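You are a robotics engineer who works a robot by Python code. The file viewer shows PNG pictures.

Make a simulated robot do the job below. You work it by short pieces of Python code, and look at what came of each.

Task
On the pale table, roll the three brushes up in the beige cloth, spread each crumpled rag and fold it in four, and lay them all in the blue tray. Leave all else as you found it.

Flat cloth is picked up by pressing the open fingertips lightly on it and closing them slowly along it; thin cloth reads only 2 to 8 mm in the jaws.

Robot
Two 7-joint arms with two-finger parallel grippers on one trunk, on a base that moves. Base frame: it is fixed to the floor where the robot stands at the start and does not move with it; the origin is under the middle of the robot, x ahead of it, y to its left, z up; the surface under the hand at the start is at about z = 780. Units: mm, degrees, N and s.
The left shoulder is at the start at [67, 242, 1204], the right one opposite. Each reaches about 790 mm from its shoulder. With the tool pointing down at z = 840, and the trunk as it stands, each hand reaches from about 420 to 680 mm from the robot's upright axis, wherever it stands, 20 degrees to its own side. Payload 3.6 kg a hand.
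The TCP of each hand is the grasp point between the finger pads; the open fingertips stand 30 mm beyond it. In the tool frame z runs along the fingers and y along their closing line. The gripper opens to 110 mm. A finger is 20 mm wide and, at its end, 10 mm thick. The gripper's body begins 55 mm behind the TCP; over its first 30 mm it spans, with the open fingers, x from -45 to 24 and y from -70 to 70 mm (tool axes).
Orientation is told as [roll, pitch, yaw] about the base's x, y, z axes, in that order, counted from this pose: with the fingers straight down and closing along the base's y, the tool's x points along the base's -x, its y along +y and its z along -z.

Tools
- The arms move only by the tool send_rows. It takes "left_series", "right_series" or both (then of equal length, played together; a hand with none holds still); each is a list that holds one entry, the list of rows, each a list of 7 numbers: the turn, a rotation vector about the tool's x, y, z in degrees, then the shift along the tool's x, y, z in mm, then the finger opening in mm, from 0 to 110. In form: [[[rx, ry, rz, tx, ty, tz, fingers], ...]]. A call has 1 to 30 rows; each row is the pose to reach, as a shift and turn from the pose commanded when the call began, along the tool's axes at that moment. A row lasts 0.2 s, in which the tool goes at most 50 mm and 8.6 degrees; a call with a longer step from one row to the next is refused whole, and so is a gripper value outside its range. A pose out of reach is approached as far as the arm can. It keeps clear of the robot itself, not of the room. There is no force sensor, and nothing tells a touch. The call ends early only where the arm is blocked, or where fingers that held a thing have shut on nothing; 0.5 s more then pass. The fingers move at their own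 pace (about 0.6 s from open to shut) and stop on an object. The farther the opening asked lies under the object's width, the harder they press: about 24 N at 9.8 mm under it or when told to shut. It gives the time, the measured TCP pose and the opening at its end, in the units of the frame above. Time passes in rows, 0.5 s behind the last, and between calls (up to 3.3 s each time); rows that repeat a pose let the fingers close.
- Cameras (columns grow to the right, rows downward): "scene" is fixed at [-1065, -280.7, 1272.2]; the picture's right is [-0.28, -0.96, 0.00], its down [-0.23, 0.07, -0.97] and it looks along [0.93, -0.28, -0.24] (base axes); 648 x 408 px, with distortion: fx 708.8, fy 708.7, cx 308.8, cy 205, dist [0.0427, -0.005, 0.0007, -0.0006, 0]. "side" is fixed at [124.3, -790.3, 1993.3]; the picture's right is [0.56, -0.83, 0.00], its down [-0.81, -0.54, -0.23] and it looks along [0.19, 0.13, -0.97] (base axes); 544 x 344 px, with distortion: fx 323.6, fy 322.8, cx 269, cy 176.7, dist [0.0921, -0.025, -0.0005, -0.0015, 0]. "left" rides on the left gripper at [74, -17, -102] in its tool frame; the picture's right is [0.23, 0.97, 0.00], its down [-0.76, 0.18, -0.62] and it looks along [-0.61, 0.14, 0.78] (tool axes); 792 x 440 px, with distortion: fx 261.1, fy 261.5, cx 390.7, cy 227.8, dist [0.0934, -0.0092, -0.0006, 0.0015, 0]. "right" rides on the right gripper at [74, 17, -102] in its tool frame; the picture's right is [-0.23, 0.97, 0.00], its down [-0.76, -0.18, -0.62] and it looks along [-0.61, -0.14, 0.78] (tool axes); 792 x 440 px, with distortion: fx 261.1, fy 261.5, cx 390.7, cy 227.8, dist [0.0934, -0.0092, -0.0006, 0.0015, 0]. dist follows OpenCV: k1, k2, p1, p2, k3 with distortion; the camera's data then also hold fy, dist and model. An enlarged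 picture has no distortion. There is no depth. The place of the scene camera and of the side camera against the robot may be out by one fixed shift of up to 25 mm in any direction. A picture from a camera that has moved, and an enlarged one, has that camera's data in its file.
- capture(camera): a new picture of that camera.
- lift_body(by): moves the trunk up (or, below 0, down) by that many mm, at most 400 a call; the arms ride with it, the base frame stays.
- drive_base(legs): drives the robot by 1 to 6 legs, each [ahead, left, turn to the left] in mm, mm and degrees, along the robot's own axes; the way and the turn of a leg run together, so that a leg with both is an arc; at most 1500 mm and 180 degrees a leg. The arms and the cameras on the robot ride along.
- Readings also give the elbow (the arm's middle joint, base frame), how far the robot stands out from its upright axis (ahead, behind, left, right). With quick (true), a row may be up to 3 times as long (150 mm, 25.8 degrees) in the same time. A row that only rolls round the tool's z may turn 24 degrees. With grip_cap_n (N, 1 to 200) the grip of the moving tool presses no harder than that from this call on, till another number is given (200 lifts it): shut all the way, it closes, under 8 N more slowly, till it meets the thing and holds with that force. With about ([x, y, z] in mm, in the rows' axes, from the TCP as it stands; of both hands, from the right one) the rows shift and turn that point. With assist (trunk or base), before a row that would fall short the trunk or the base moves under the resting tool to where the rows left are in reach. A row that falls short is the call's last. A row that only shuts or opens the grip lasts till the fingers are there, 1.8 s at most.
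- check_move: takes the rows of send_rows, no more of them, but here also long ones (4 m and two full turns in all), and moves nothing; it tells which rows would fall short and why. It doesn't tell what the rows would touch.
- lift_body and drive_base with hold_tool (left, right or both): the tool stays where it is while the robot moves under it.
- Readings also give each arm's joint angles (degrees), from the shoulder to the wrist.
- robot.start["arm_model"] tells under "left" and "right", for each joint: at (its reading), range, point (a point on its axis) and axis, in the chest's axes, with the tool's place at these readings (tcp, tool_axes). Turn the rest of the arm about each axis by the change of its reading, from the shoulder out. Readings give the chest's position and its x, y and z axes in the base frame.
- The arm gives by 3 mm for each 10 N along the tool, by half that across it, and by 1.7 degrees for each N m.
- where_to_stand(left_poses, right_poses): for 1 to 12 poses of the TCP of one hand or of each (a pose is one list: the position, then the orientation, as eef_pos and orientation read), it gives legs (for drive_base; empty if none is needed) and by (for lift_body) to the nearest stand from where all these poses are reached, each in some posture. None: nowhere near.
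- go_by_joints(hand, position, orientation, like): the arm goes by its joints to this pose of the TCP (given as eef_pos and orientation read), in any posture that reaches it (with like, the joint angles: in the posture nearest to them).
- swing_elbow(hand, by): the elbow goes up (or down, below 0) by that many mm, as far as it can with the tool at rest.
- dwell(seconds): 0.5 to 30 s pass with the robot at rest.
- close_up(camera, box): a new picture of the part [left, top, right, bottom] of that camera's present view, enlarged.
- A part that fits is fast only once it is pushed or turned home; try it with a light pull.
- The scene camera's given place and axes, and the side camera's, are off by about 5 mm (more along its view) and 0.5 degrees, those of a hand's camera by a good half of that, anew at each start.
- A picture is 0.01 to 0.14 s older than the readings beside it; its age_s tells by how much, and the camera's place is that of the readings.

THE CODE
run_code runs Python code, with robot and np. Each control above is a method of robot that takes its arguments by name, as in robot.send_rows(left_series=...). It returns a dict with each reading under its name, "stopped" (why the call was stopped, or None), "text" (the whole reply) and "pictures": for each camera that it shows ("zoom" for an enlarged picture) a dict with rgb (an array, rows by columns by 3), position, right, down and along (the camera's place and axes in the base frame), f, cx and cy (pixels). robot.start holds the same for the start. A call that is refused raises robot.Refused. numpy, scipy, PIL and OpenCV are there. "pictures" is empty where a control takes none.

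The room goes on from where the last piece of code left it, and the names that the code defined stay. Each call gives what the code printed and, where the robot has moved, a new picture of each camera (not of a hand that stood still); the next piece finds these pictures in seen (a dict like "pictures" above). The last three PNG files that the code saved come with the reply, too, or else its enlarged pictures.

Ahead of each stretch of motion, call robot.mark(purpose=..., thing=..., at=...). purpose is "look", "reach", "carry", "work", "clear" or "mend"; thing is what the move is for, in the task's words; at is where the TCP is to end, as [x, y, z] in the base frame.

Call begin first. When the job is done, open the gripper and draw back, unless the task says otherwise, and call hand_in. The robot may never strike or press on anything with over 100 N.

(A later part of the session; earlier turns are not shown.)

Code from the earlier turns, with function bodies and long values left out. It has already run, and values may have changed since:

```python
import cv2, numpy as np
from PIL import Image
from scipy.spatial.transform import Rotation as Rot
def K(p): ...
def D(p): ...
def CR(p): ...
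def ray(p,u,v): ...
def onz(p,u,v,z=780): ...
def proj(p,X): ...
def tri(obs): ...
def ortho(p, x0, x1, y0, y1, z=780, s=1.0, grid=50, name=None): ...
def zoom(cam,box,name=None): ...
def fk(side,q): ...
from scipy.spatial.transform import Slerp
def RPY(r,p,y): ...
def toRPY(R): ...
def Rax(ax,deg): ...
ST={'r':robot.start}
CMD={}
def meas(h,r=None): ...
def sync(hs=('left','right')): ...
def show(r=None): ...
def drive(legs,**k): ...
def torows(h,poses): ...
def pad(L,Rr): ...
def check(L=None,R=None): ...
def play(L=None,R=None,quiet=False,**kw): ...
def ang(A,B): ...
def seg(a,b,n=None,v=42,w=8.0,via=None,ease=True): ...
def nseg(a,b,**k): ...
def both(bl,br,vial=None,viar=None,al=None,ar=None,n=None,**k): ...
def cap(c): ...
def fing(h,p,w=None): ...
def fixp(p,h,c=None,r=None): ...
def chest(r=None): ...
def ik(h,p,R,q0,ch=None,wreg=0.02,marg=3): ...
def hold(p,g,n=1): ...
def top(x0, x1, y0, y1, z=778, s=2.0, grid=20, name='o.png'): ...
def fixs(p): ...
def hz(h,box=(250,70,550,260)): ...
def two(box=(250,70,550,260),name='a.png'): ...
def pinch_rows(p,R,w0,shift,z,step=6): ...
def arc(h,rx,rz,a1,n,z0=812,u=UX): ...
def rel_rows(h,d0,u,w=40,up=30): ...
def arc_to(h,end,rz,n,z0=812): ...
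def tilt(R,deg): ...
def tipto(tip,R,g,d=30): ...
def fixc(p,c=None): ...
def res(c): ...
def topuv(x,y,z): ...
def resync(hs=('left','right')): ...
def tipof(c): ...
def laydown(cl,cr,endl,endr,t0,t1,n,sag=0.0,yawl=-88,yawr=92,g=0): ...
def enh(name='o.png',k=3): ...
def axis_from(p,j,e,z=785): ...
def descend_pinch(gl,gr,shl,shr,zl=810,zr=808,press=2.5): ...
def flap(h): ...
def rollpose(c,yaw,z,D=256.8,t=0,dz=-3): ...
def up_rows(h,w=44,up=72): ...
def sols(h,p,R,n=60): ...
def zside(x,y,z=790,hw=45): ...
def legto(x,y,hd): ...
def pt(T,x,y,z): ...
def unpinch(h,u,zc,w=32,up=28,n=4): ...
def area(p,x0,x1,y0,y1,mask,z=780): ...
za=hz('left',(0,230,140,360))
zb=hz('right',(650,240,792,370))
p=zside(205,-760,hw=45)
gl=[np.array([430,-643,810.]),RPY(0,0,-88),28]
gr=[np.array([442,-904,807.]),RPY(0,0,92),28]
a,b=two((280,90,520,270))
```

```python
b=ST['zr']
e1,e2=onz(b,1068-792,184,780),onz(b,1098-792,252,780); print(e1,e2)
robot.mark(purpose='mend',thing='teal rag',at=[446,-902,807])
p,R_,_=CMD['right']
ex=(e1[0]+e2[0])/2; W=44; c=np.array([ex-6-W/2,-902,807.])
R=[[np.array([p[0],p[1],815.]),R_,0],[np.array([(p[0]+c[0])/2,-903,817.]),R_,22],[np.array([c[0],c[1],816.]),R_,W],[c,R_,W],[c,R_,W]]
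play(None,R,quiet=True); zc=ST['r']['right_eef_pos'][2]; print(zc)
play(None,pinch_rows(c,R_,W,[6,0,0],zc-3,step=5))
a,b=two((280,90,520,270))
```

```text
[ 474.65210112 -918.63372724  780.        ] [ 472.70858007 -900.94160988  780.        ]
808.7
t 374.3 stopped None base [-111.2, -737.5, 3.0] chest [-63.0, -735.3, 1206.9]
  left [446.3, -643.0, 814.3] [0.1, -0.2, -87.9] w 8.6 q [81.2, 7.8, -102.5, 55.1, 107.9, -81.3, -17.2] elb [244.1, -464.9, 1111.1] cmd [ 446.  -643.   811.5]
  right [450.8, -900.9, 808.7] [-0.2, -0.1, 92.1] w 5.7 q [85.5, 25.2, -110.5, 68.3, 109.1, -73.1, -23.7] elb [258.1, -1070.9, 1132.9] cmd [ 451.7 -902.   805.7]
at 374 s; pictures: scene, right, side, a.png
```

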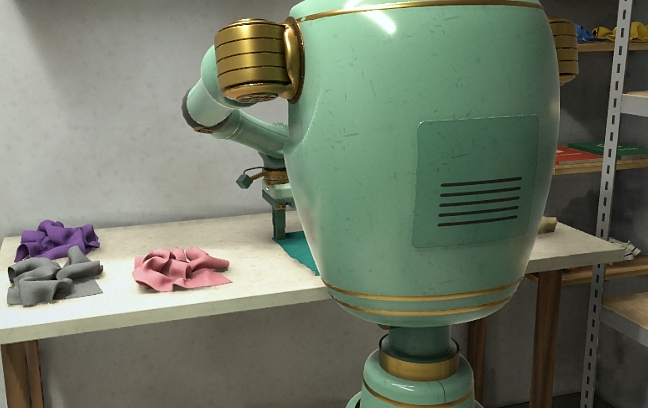

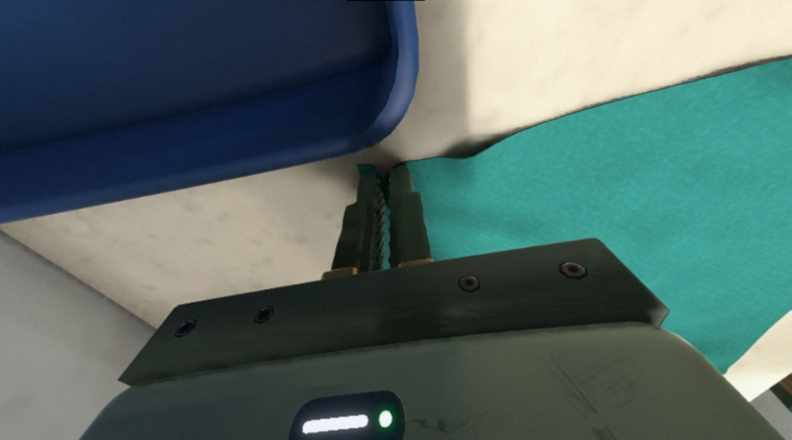

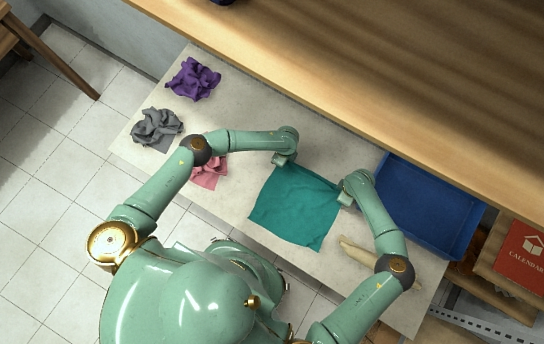

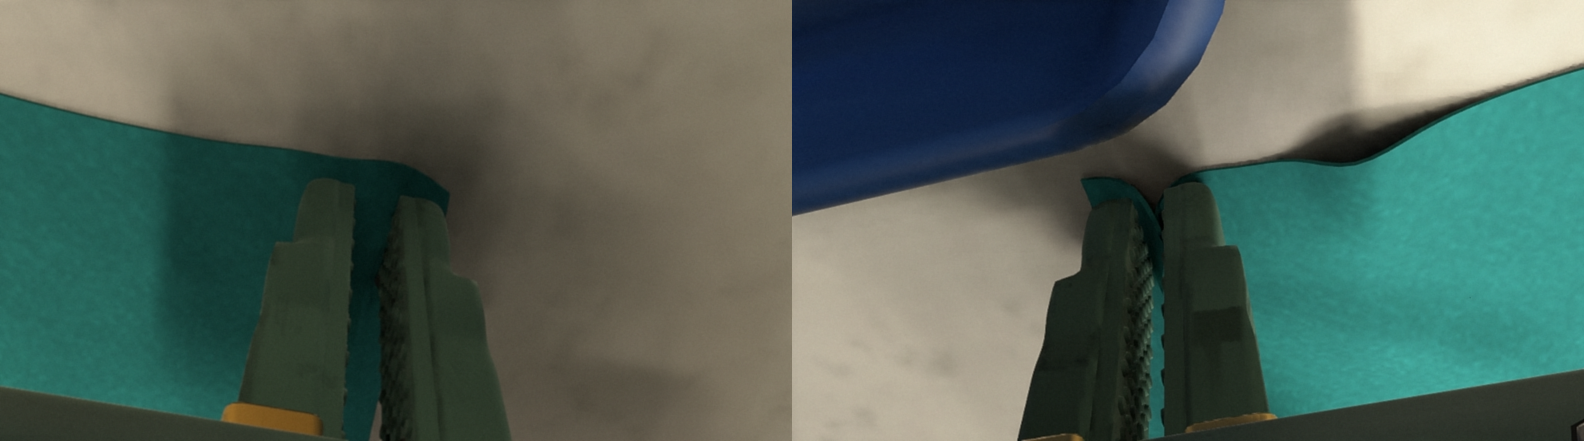

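```python
robot.mark(purpose='work',thing='teal rag',at=[444,-643,826])
p,R_,_=CMD['left']
try: play([[np.array([445,-643,819.]),R_,0],[np.array([443,-643,826.]),R_,0]],None)
except RuntimeError: pass
a,b=two((280,90,520,270))
top(130,540,-960,-580,z=780,s=2,grid=50)
```

```text
t 375.2 stopped None base [-111.2, -737.5, 3.0] chest [-62.8, -735.0, 1207.5]
  left [442.9, -642.7, 826.8] [0.1, -0.1, -87.9] w 2.4 q [83.3, 9.1, -104.2, 58.7, 109.4, -81.4, -15.2] elb [246.1, -458.1, 1122.0] cmd [ 443. -643.  826.]
  right [451.1, -900.7, 808.7] [-0.2, -0.1, 92.1] w 5.7 q [85.3, 25.1, -110.5, 68.2, 109.1, -73.0, -23.8] elb [257.8, -1070.2, 1134.0] cmd [ 451.7 -902.   805.7]
at 375 s; pictures: scene, left, side, a.png, o.png
```

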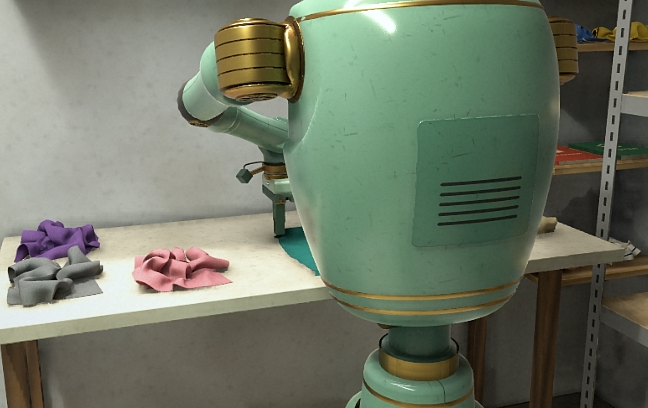

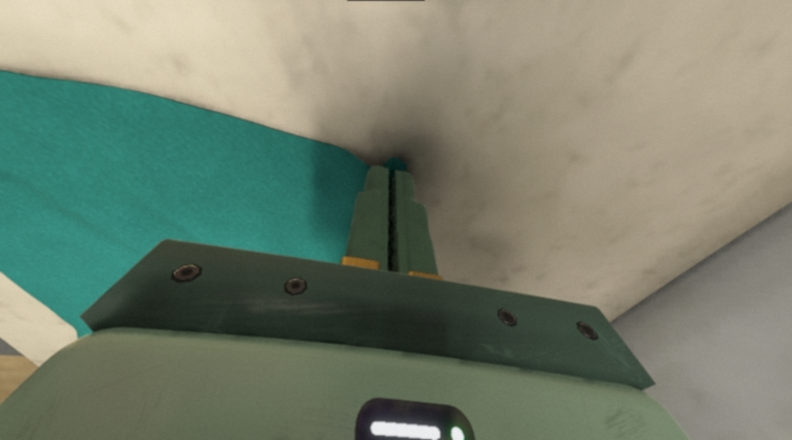

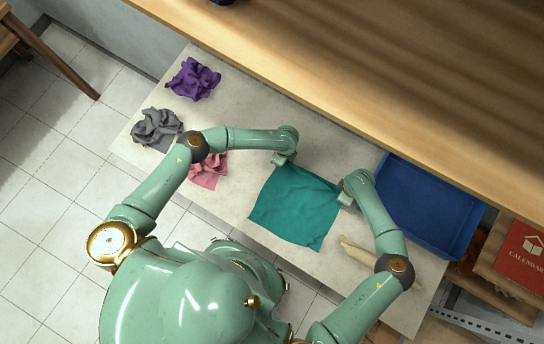

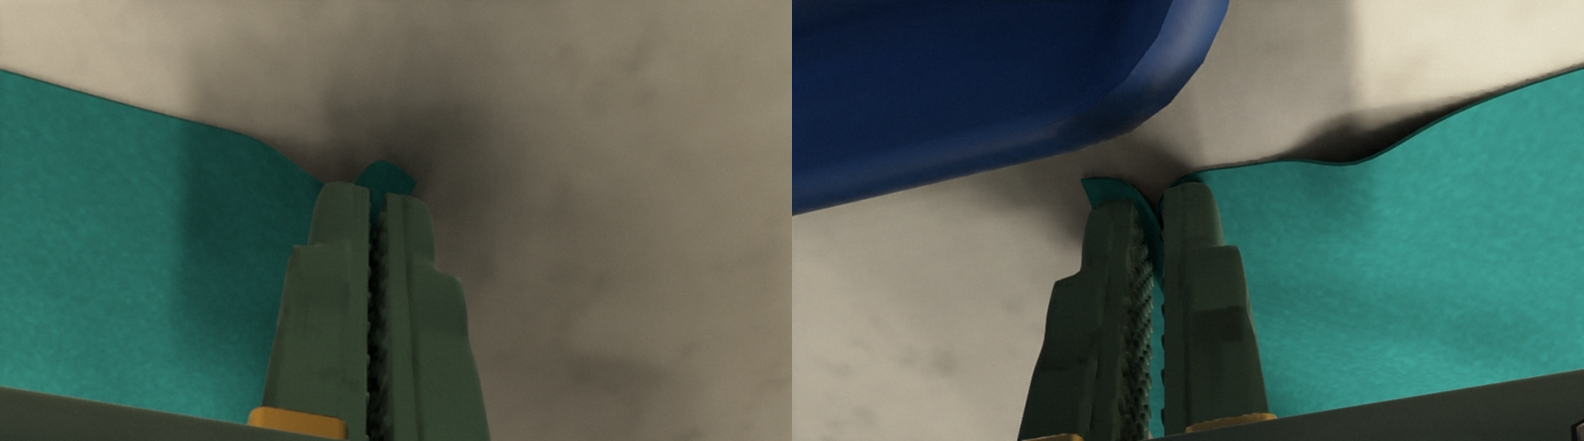

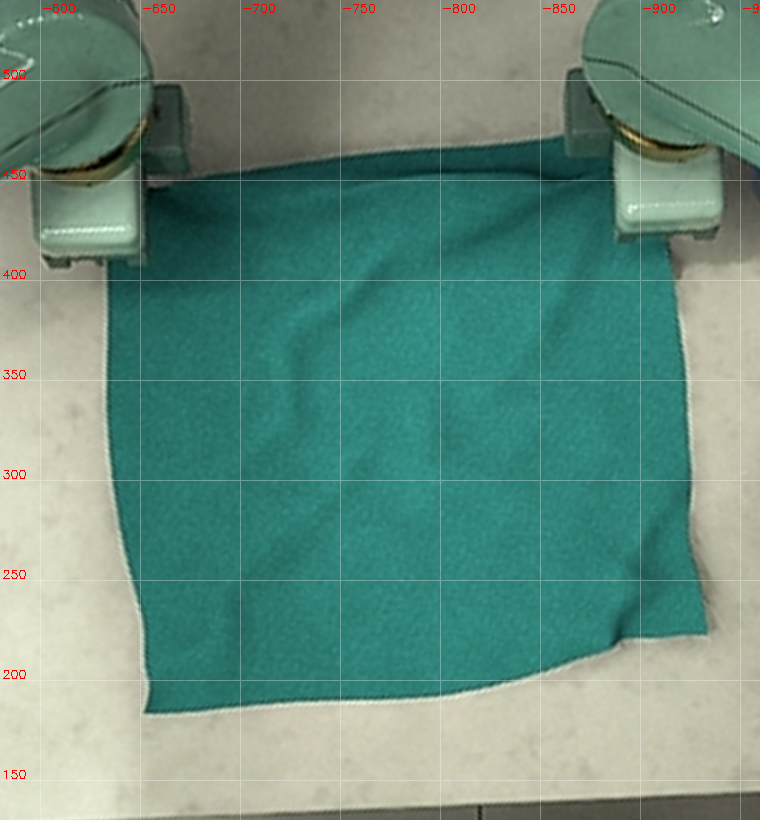

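```python
def fold_path(h,end,rz,n,t1,yaw1,t0=0):
    c=CMD[h]; a=tipof(c); a[2]=max(a[2],782); end=np.array(end,float); out=[]
    R1=Rax([0,0,1],yaw1-(-88 if h=='left' else 92))@tilt(RPY(0,0,-88 if h=='left' else 92),t1)
    sl=Slerp([0,1],Rot.from_matrix([c[1],R1]))
    for i,al in enumerate(np.linspace(0,np.pi,n+1)[1:]):
        s=(1-np.cos(al))/2
        out.append(tipto(a*(1-s)+end*s+[0,0,rz*np.sin(al)],sl((i+1)/n).as_matrix(),0))
    return out
for t1 in(-42,-30):
    L=fold_path('left',[206,-665,800],85,12,t1,-83); R=fold_path('right',[268,-914,796],80,12,t1,97)
    r=check(L,R)
```

```text
left hand would fall short: row 10, 11, 12 (row 10: the arm would meet the robot's body; short by 26.0 mm and 3.0 degrees; the last pose is in reach with the trunk moved by 50.0 mm; with assist the robot looks for a place from which the rows are in reach)
left hand would fall short: row 11, 12 (row 11: the arm would meet the robot's body; short by 17.0 mm and 2.0 degrees; the last pose is in reach with the trunk moved by 50.0 mm; with assist the robot looks for a place from which the rows are in reach)
at 375 s; pictures: scene, side
```

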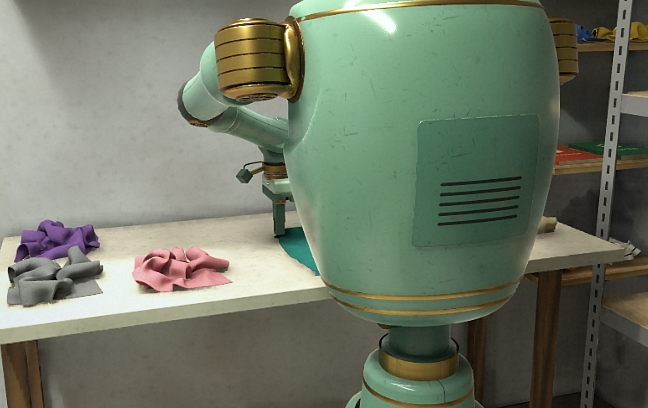

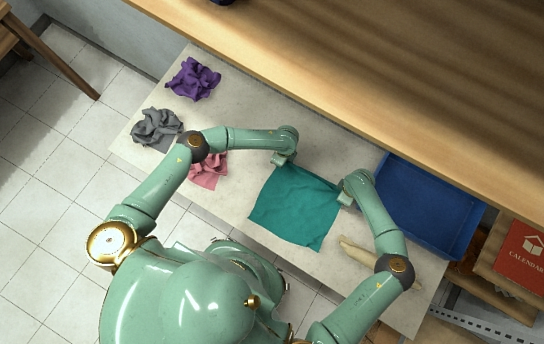

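```python
L=fold_path('left',[208,-665,798],85,12,-14,-83); R=fold_path('right',[268,-914,796],80,12,-42,97)
r=check(L,R)
if 'every row' in r['text']:
    robot.mark(purpose='work',thing='teal rag',at=[201,-665,827])
    play(L,R)
    a,b=two((250,70,550,280))
    top(130,540,-960,-580,z=785,s=2,grid=50)
```

```text
every row is in reach
t 378.0 stopped None base [-111.2, -737.5, 3.0] chest [-62.5, -735.3, 1207.5]
  left [200.6, -666.2, 827.8] [14.1, 0.0, -83.3] w 2.4 q [88.1, 13.9, -123.7, 123.6, 74.4, -89.0, 63.1] elb [245.1, -428.0, 1140.0] cmd [ 200.8 -665.9  827.1]
  right [247.8, -915.4, 818.8] [-42.1, 0.4, 97.0] w 2.4 q [70.0, 48.7, -124.4, 133.2, 21.3, -94.9, 48.1] elb [169.0, -1185.0, 1087.9] cmd [ 248.1 -916.4  818.3]
at 378 s; pictures: scene, right, left, side, a.png, o.png
```

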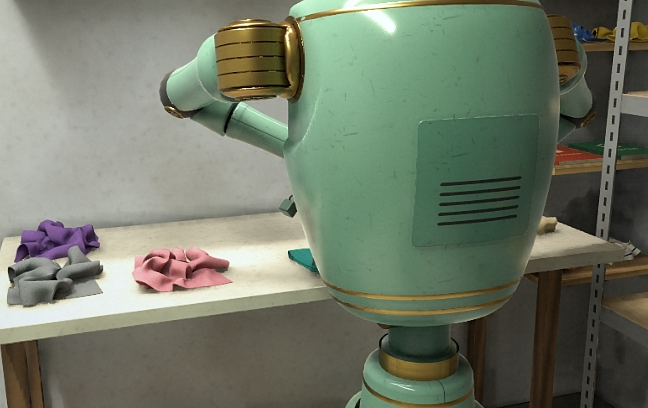

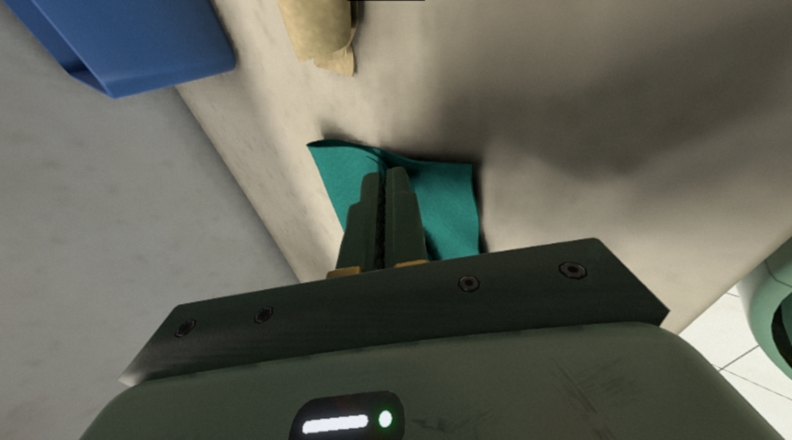

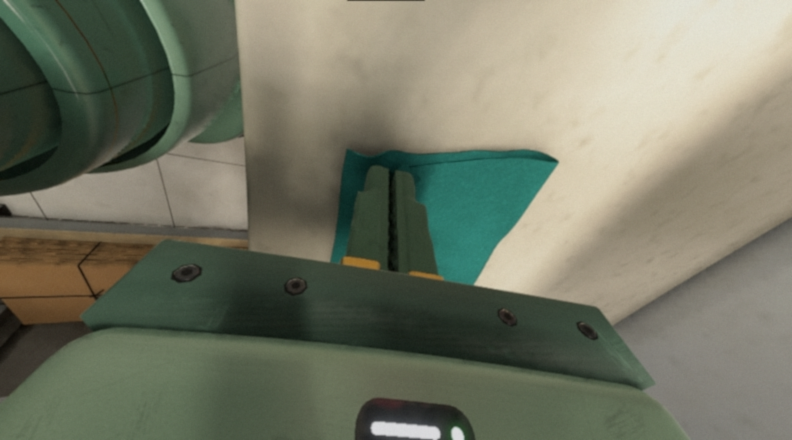

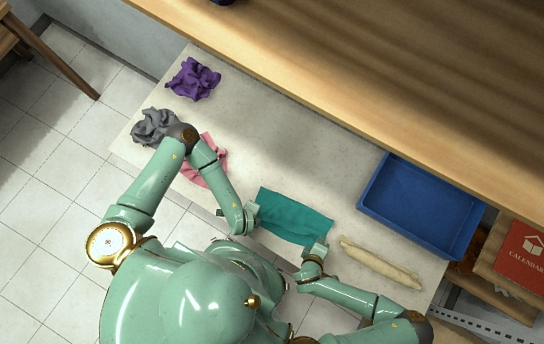

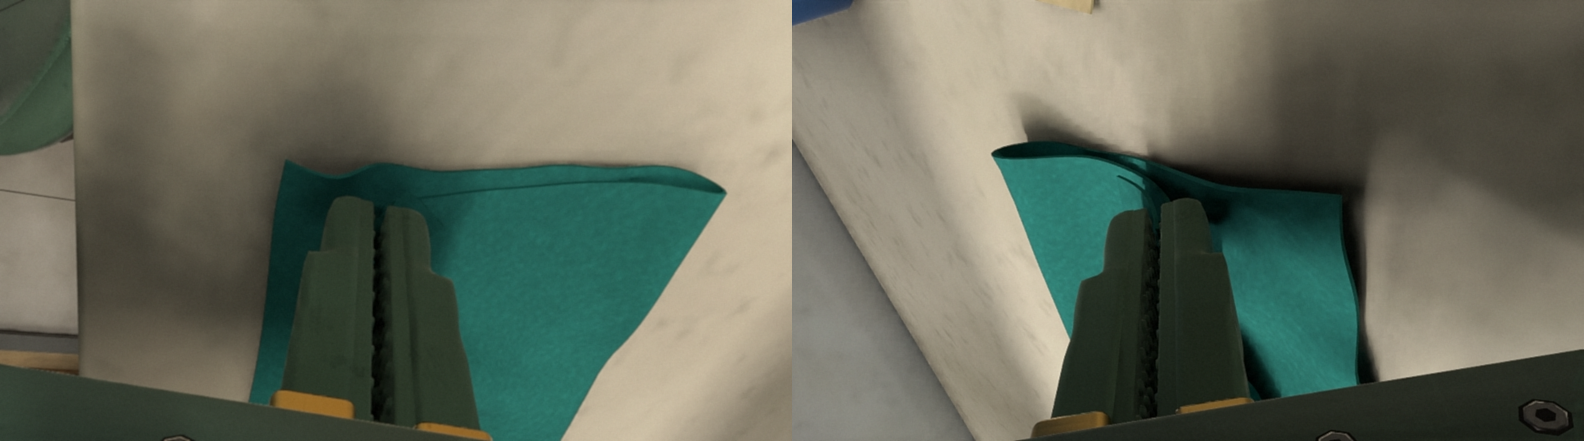

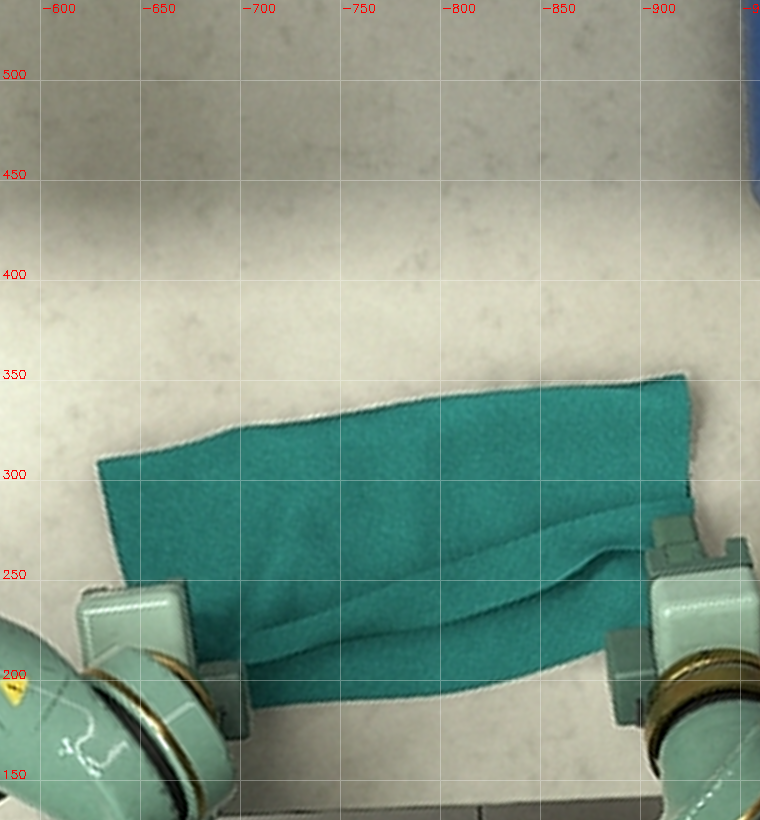

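```python
robot.mark(purpose='work',thing='teal rag',at=[172,-668,850])
U7=np.array([np.cos(np.radians(7)),np.sin(np.radians(7)),0])
def sweep(h,d0,u,w=30,up=26,run=26):
    p,R,_=CMD[h]; p=p+np.array(d0,float); u=np.array(u,float)
    return [[p,R,0],[p+u*3,R,13],[p+u*11,R,24],[p+u*(run-5)+[0,0,4],R,w],[p+u*run+[0,0,14],R,w],[p+u*run+[0,0,up],R,w]]
L=sweep('left',[-3,0,-4],-U7,run=20); R=sweep('right',[-15,-1,0],-U7,run=34)
r=check(L,R)
if 'every row' in r['text']:
    play(L,R)
    a,b=two((250,70,550,280))
    top(130,440,-960,-580,z=785,s=2,grid=50)
```

```text
every row is in reach
t 379.9 stopped None base [-111.2, -737.5, 3.0] chest [-62.3, -735.2, 1207.0]
  left [178.9, -668.3, 849.6] [14.0, -0.1, -82.8] w 29.4 q [90.4, 12.4, -123.0, 129.2, 77.8, -93.1, 69.9] elb [249.2, -436.0, 1150.9] cmd [ 177.9 -668.3  849.1]
  right [199.1, -921.0, 844.0] [-42.0, 0.1, 96.9] w 30.2 q [65.1, 52.2, -124.8, 143.2, 20.5, -106.1, 51.3] elb [146.9, -1200.2, 1079.0] cmd [ 199.3 -921.5  844.3]
at 380 s; pictures: scene, right, left, side, a.png, o.png
```

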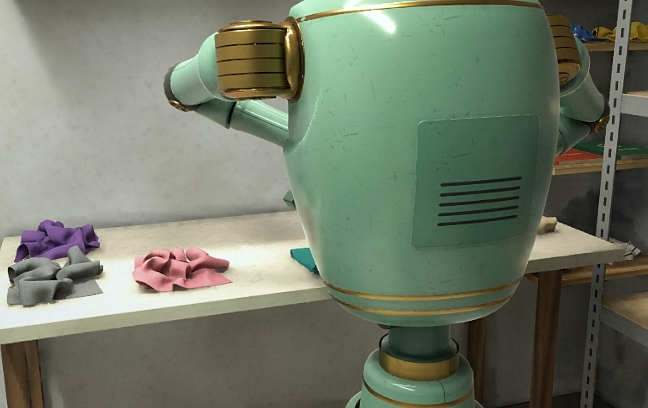

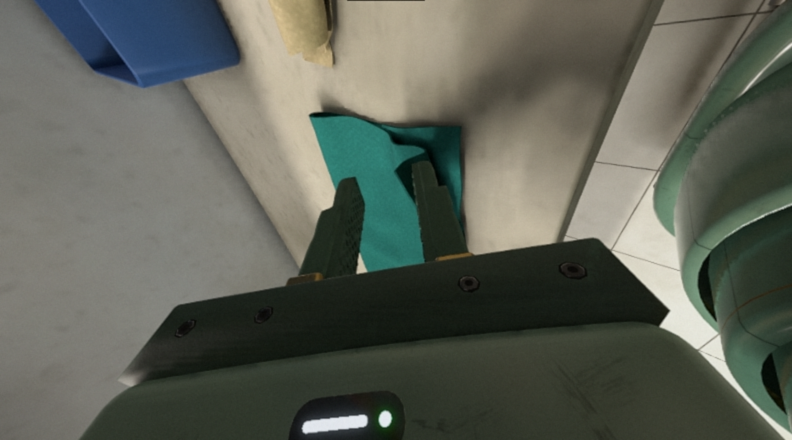

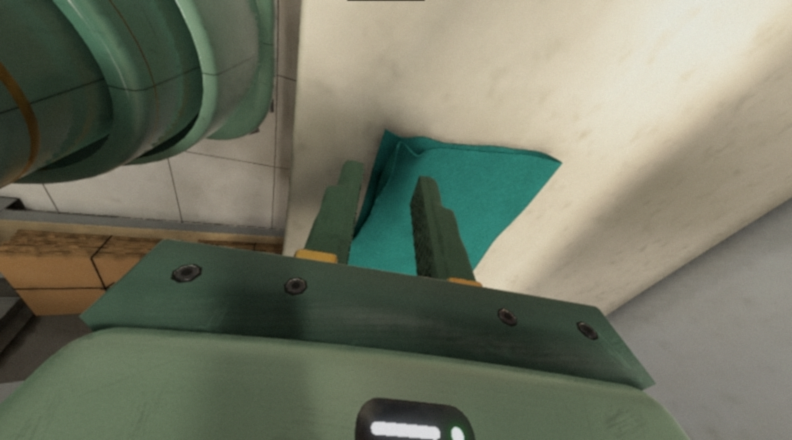

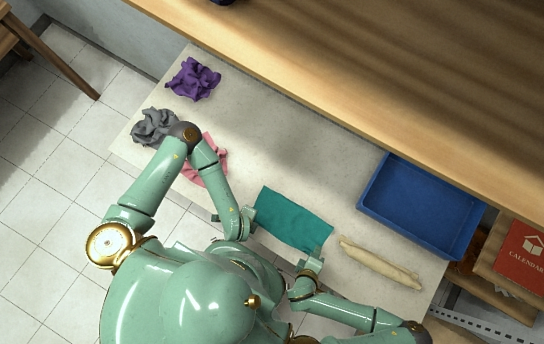

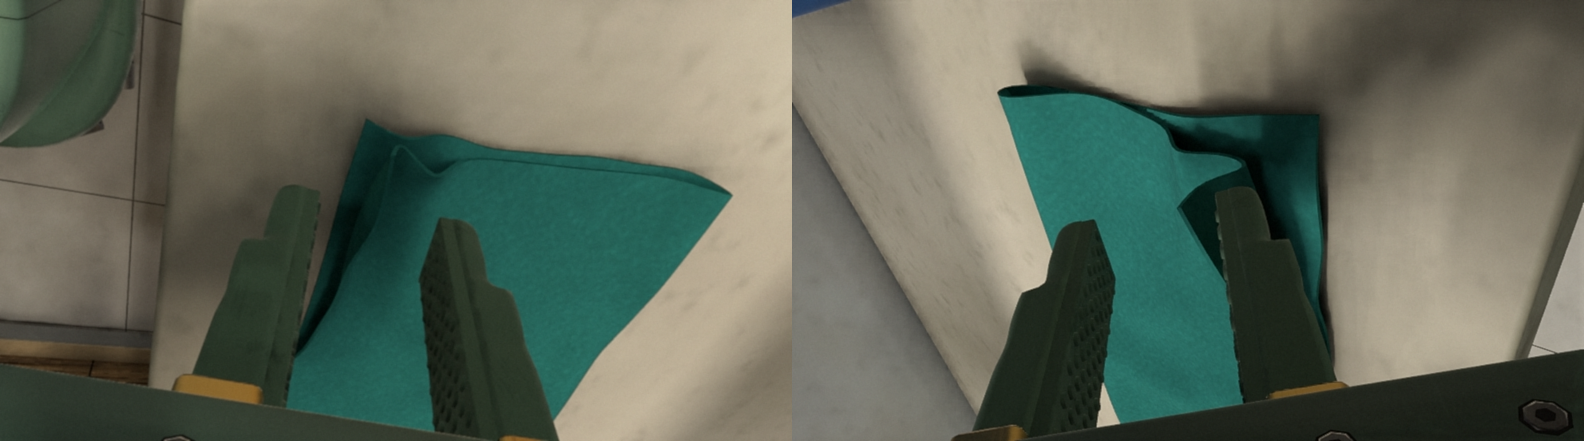

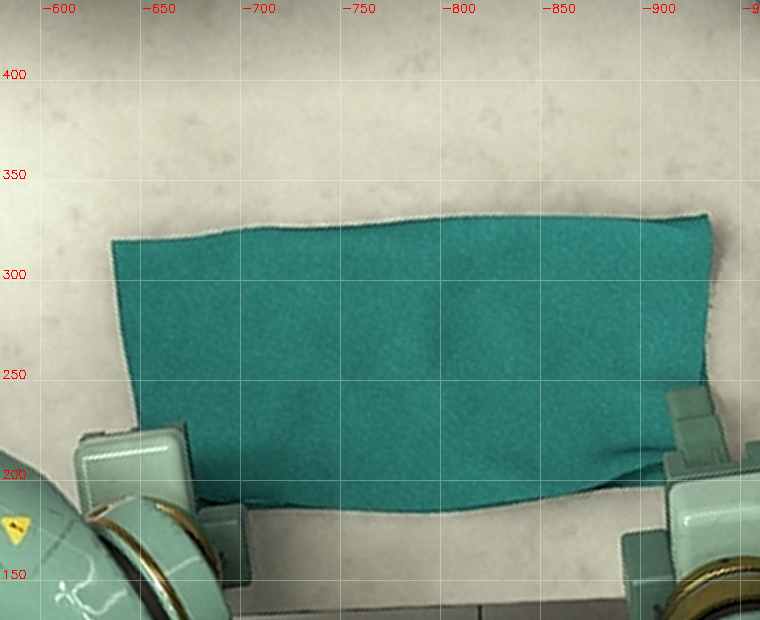

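```python
robot.mark(purpose='reach',thing='teal rag',at=[255,-674,838])
gl=[np.array([290,-440,930.]),RPY(0,0,-88),40]; gr=[np.array([254,-674,838.]),RPY(0,0,6),46]
L,R=both(gl,gr,vial=[[220,-600,930]],viar=[[260,-860,900]])
r=check(L,R)
if 'every row' in r['text']:
    play(L,R)
    z=hz('right',(220,60,560,290)); Image.fromarray(z['rgb']).save('a.png'); ST['z']=z
    top(130,440,-960,-580,z=785,s=2,grid=50)
```

```text
every row is in reach
t 383.4 stopped None base [-111.2, -737.5, 3.0] chest [-62.3, -735.1, 1207.8]
  left [290.8, -439.3, 929.7] [0.3, -0.1, -88.0] w 38.6 q [107.2, 58.9, -118.8, 118.4, 108.0, -82.3, -7.7] elb [117.1, -230.9, 1223.0] cmd [ 290. -440.  930.]
  right [254.3, -673.6, 838.3] [0.0, -0.1, 5.8] w 45.6 q [57.2, 4.2, -79.5, 94.2, 91.6, -121.2, 121.6] elb [209.9, -959.0, 1007.2] cmd [ 254. -674.  838.]
at 383 s; pictures: scene, right, left, side, a.png, o.png
```

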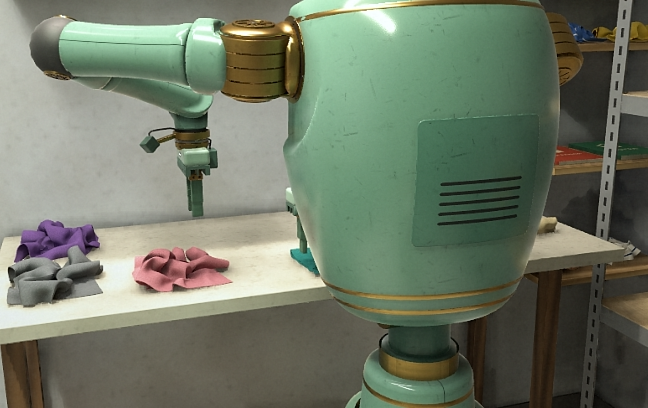

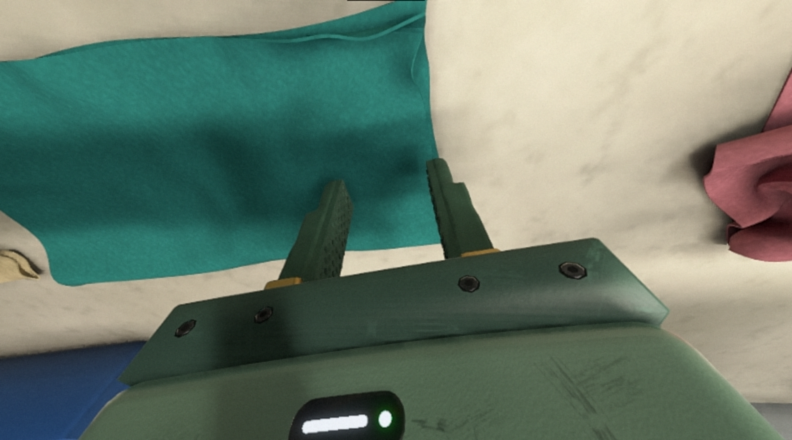

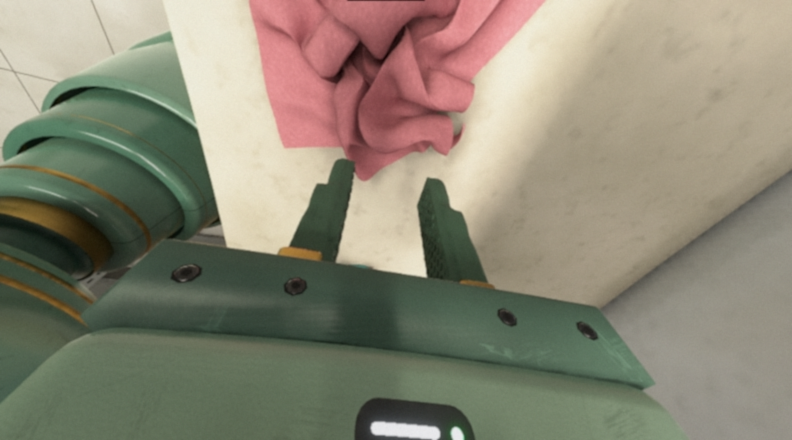

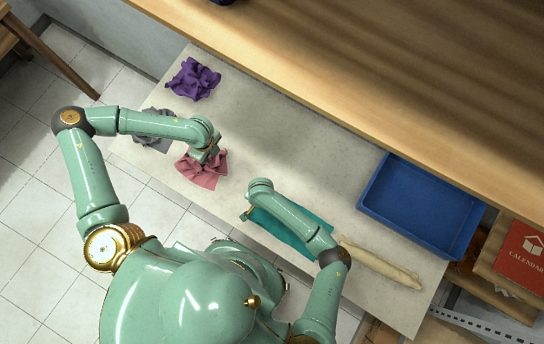

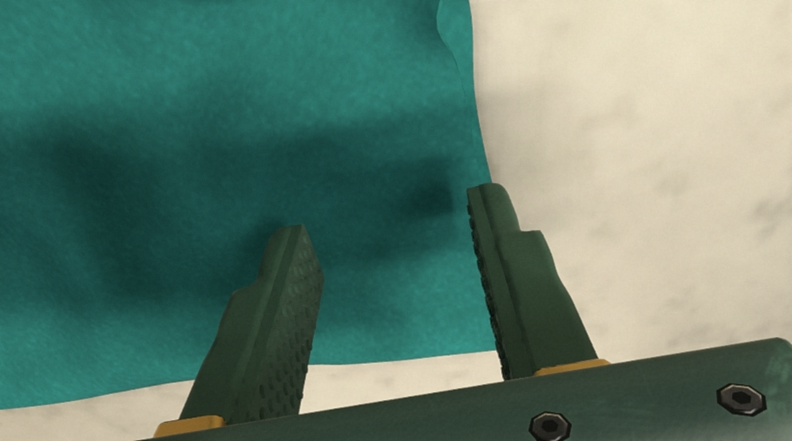

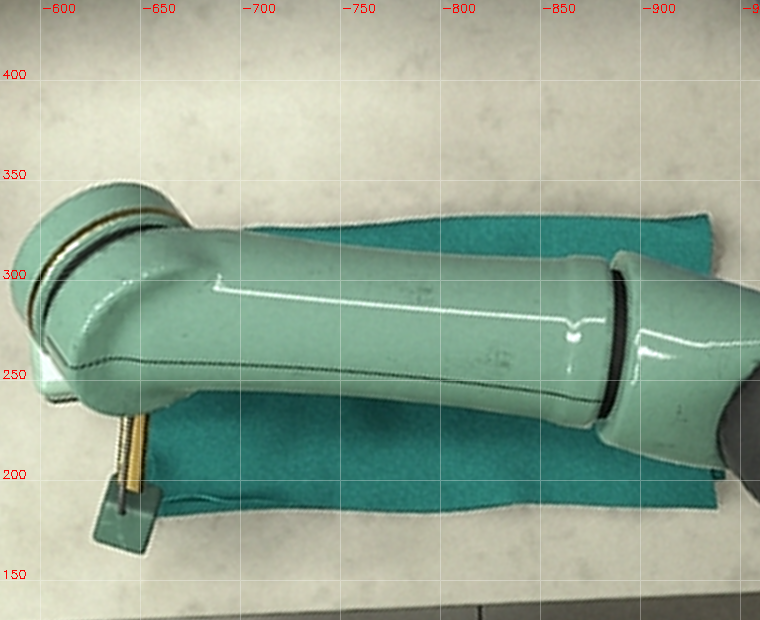

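```python
z=ST['z']
for u,v in[(470,5),(475,100),(490,180),(440,30),(460,80)]: print(onz(z,u,v,783).round(1))
e=onz(z,485,160,783); print(e)
W=46; n=np.array([np.sin(np.radians(6)),-np.cos(np.radians(6)),0])
e=e+np.array([256-e[0],(256-e[0])*0.105,0])
c=e+n*(8+W/2); c[2]=808; print(c)
robot.mark(purpose='reach',thing='teal rag',at=[float(c[0]),float(c[1]),810])
g=[c,RPY(0,0,6),W]
play(None,seg(CMD['right'],[c+[0,0,9],g[1],W],n=2)+[g,g],quiet=True); zc=ST['r']['right_eef_pos'][2]; print(zc)
play(None,pinch_rows(c,g[1],W,n*10,zc-3,step=5))
z=hz('right',(220,60,560,290)); Image.fromarray(z['rgb']).save('a.png'); ST['z']=z
s=zoom('scene',[270,220,340,290],'b.png')
```

```text
[ 202.6 -646.1  783. ]
[ 226.6 -645.5  783. ]
[ 251.8 -641.6  783. ]
[ 207.4 -654.3  783. ]
[ 220.6 -649.6  783. ]
[ 244.98124874 -643.02721958  783.        ]
[ 259.24038236 -672.70042945  808.        ]
813.0
t 387.0 stopped None base [-111.2, -737.5, 3.0] chest [-62.8, -734.8, 1207.9]
  left [289.9, -439.7, 930.1] [0.3, 0.0, -88.0] w 38.6 q [107.2, 58.9, -118.8, 118.6, 107.9, -82.4, -7.5] elb [117.1, -230.9, 1223.0] cmd [ 290. -440.  930.]
  right [260.3, -680.7, 813.0] [0.2, 0.0, 6.0] w 7.0 q [54.6, 5.2, -79.3, 91.3, 86.5, -116.8, 115.6] elb [201.2, -965.0, 997.1] cmd [ 260.3 -682.6  810. ]
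at 387 s; pictures: scene, right, side, a.png, b.png
```

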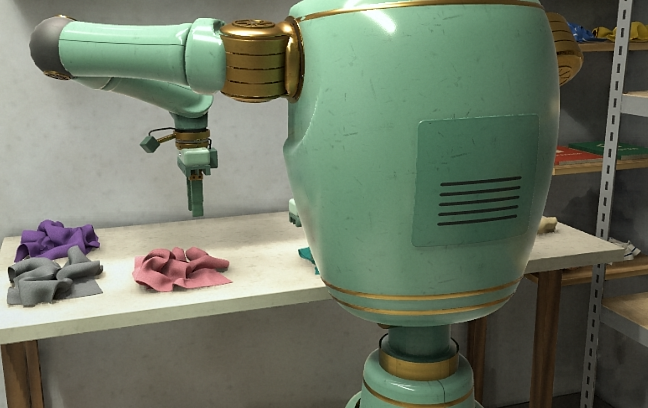

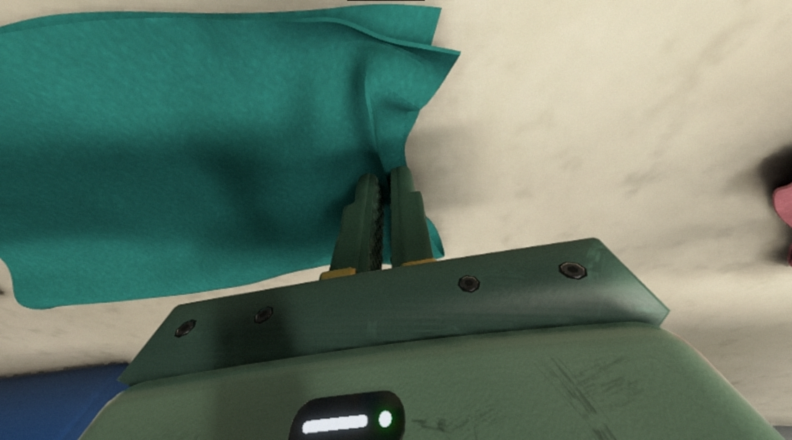

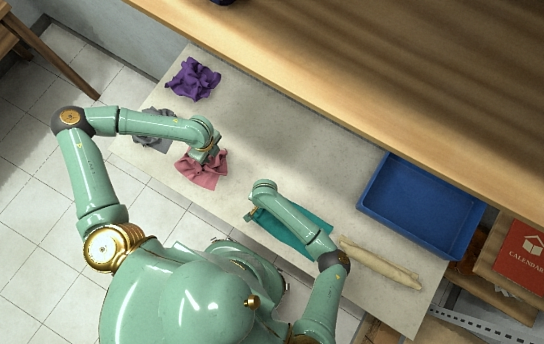

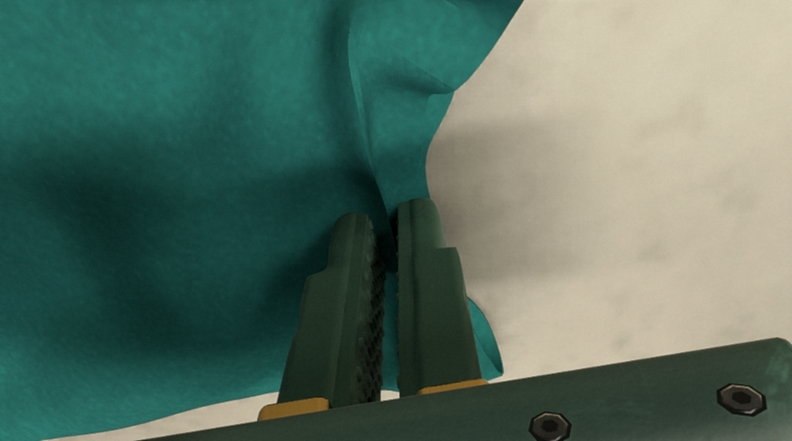

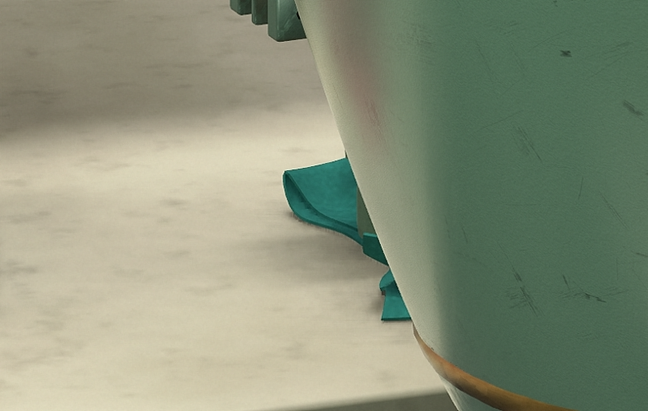

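```python
def fold2_path(h,end,rz,n,t1,yaw1):
    c=CMD[h]; a=tipof(c); a[2]=max(a[2],783); end=np.array(end,float); out=[]
    R1=Rax([0,0,1],yaw1)@Rax([1,0,0],t1)@RPY(0,0,0)
    sl=Slerp([0,1],Rot.from_matrix([c[1],R1]))
    for i,al in enumerate(np.linspace(0,np.pi,n+1)[1:]):
        s=(1-np.cos(al))/2
        out.append(tipto(a*(1-s)+end*s+[0,0,rz*np.sin(al)],sl((i+1)/n).as_matrix(),0))
    return out
F=fold2_path('right',[260,-866,803],78,12,35,0)
r=check(None,F)
if 'every row' in r['text']:
    robot.mark(purpose='work',thing='teal rag',at=[260,-883,828])
    play(None,F[:6])
    z=hz('right',(120,0,620,320)); Image.fromarray(z['rgb']).save('a.png'); ST['z']=z
    top(130,440,-980,-600,z=785,s=2,grid=50)
```

```text
every row is in reach
STOPPED t: 387.9
left_eef_pos: [290.2, -440.3, 930.2]
left_orientation: [0.3, 0.0, -88.0]
left_grip_width: 38.6
left_joint angles: [107.2, 59.0, -118.8, 118.6, 107.9, -82.4, -7.5]
left_elbow: [117.1, -230.9, 1223.0]
right_eef_pos: [259.9, -711.8, 868.9]
right_orientation: [8.2, -0.5, 4.7]
right_grip_width: 0.0
right_joint angles: [56.0, 15.0, -73.4, 106.9, 92.5, -117.3, 118.7]
right_elbow: [206.8, -1017.9, 1006.9]
right joints allow a turn about the tool's z of: [50.0, -290.0]
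trunk travel left (down, up): [-321.0, 442.0]
robot x, y, heading: [-111.2, -737.5, 3.0]
stands out: [470.0, 310.0, 570.0, 360.0]
chest position: [-62.5, -735.6, 1207.9]
chest axes: [[0.9905, 0.0455, -0.1296], [-0.0458, 0.999, 0.0004], [0.1295, 0.0055, 0.9916]]
stopped in row 3 (right hand): the held thing left the tool; the commanded pose is now the measured one
Traceback (most recent call last):
  File "code151", line 13, in <module>
    play(None,F[:6])
    ~~~~^^^^^^^^^^^^
  File "code6", line 43, in play
    print('STOPPED',r['text']); sync([h for h,S in(('left',L),('right',R)) if S]); raise RuntimeError('stopped')
                                                                                   ^^^^^^^^^^^^^^^^^^^^^^^^^^^^^
RuntimeError: stopped
at 388 s; pictures: scene, right, side
```

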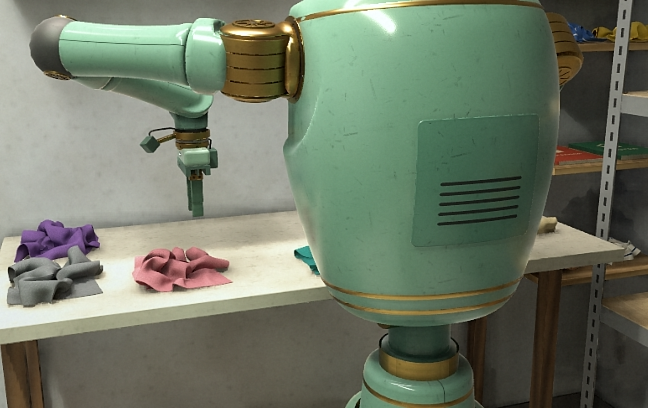

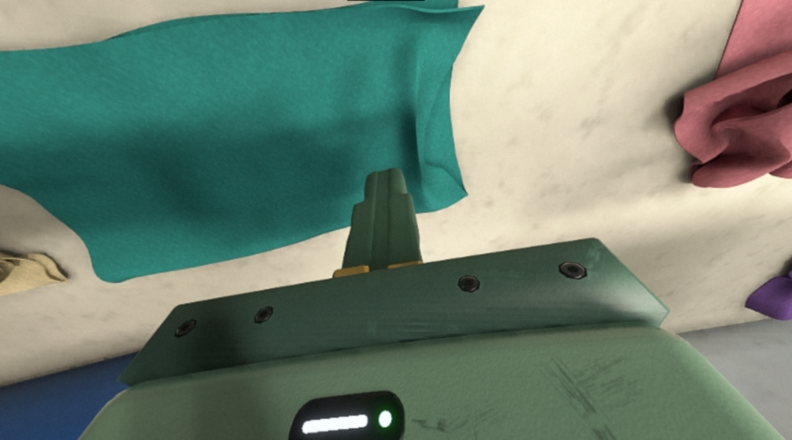

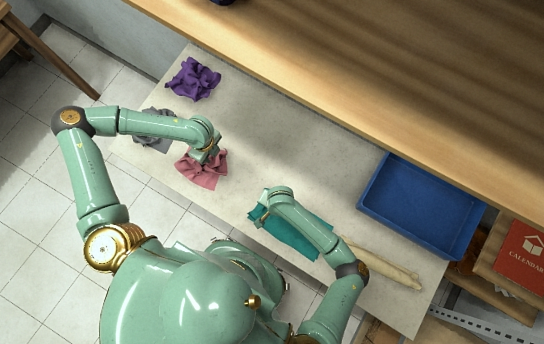

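```python
z=hz('right',(300,0,560,240)); Image.fromarray(z['rgb']).save('a.png'); ST['z']=z
s=fixc(zoom('scene',[270,220,340,290],'b.png'))
top(130,440,-980,-600,z=785,s=2,grid=50)
```

```text
at 388 s; pictures: a.png, b.png, o.png
```

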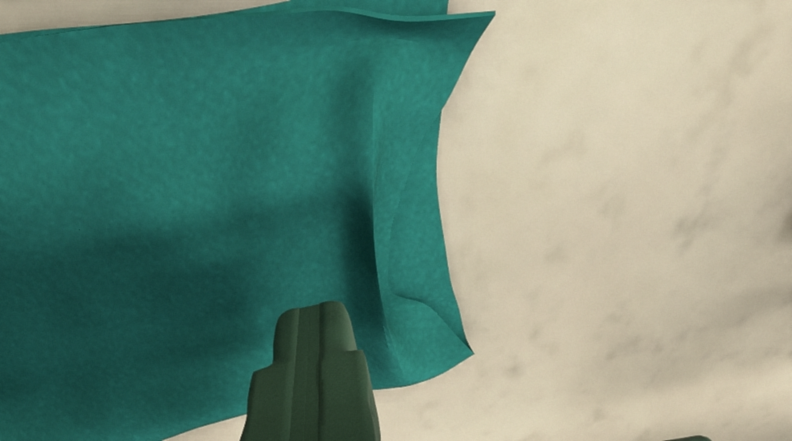

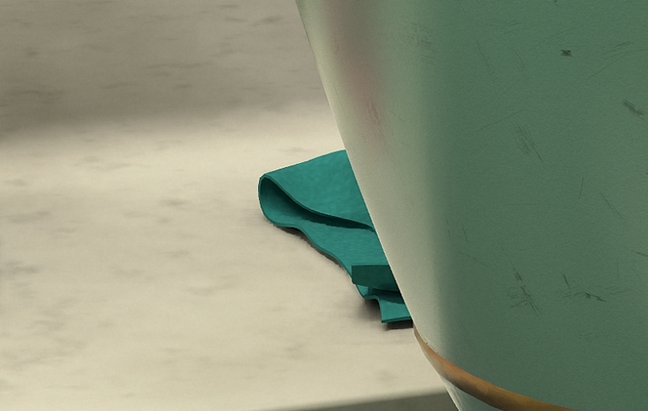

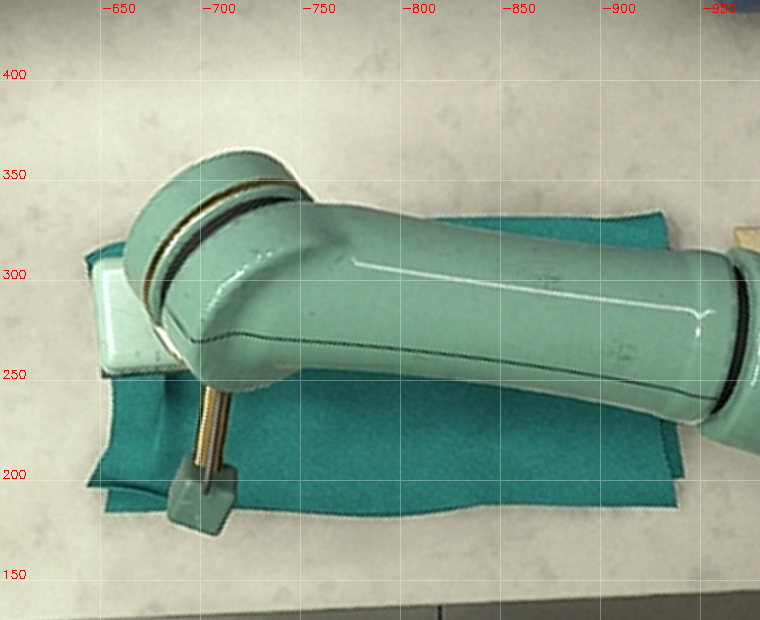

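```python
z=ST['z']
for u,v,zz in[(441,110,781),(437,170,781),(443,240,781),(455,300,781),(375,200,792),(400,215,786)]: print(onz(z,u,v,zz).round(1))
e=onz(z,440,205,781); print(e)
W=54; n=np.array([np.sin(np.radians(2)),-np.cos(np.radians(2)),0])
e=np.array([256,e[1],0]); c=e+n*(7+W/2); c[2]=808; print(c)
robot.mark(purpose='mend',thing='teal rag',at=[float(c[0]),float(c[1]),810])
g=[c,RPY(0,0,2),W]
CMD['right'][2]=0
play(None,seg(CMD['right'],[c+[0,0,22],g[1],W],n=3)+[[c+[0,0,8],g[1],W],g,g],quiet=True); zc=ST['r']['right_eef_pos'][2]; print(zc)
play(None,pinch_rows(c,g[1],W,n*(W/2-4),zc-2.5,step=5))
z=hz('right',(260,40,520,260)); Image.fromarray(z['rgb']).save('a.png'); ST['z']=z
s=zoom('scene',[270,220,340,290],'b.png')
```

```text
[ 217.7 -651.   781. ]
[ 236.1 -652.5  781. ]
[ 261.7 -650.4  781. ]
[ 288.2 -645.2  781. ]
[ 238.9 -677.9  792. ]
[ 247.5 -668.   786. ]
[ 248.36403979 -651.49687071  781.        ]
[ 257.18658289 -685.47615883  808.        ]
812.0
t 391.6 stopped None base [-111.2, -737.5, 3.0] chest [-62.8, -734.9, 1207.8]
  left [289.9, -439.7, 930.0] [0.3, -0.1, -88.0] w 38.6 q [107.2, 58.9, -118.8, 118.6, 107.9, -82.4, -7.5] elb [117.1, -230.9, 1223.0] cmd [ 290. -440.  930.]
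  right [258.3, -706.5, 813.4] [0.0, -0.1, 2.2] w 8.6 q [54.4, 9.9, -79.5, 96.4, 87.2, -117.1, 120.1] elb [200.9, -991.0, 996.1] cmd [ 258.  -708.5  809.5]
at 392 s; pictures: scene, right, side, a.png, b.png
```

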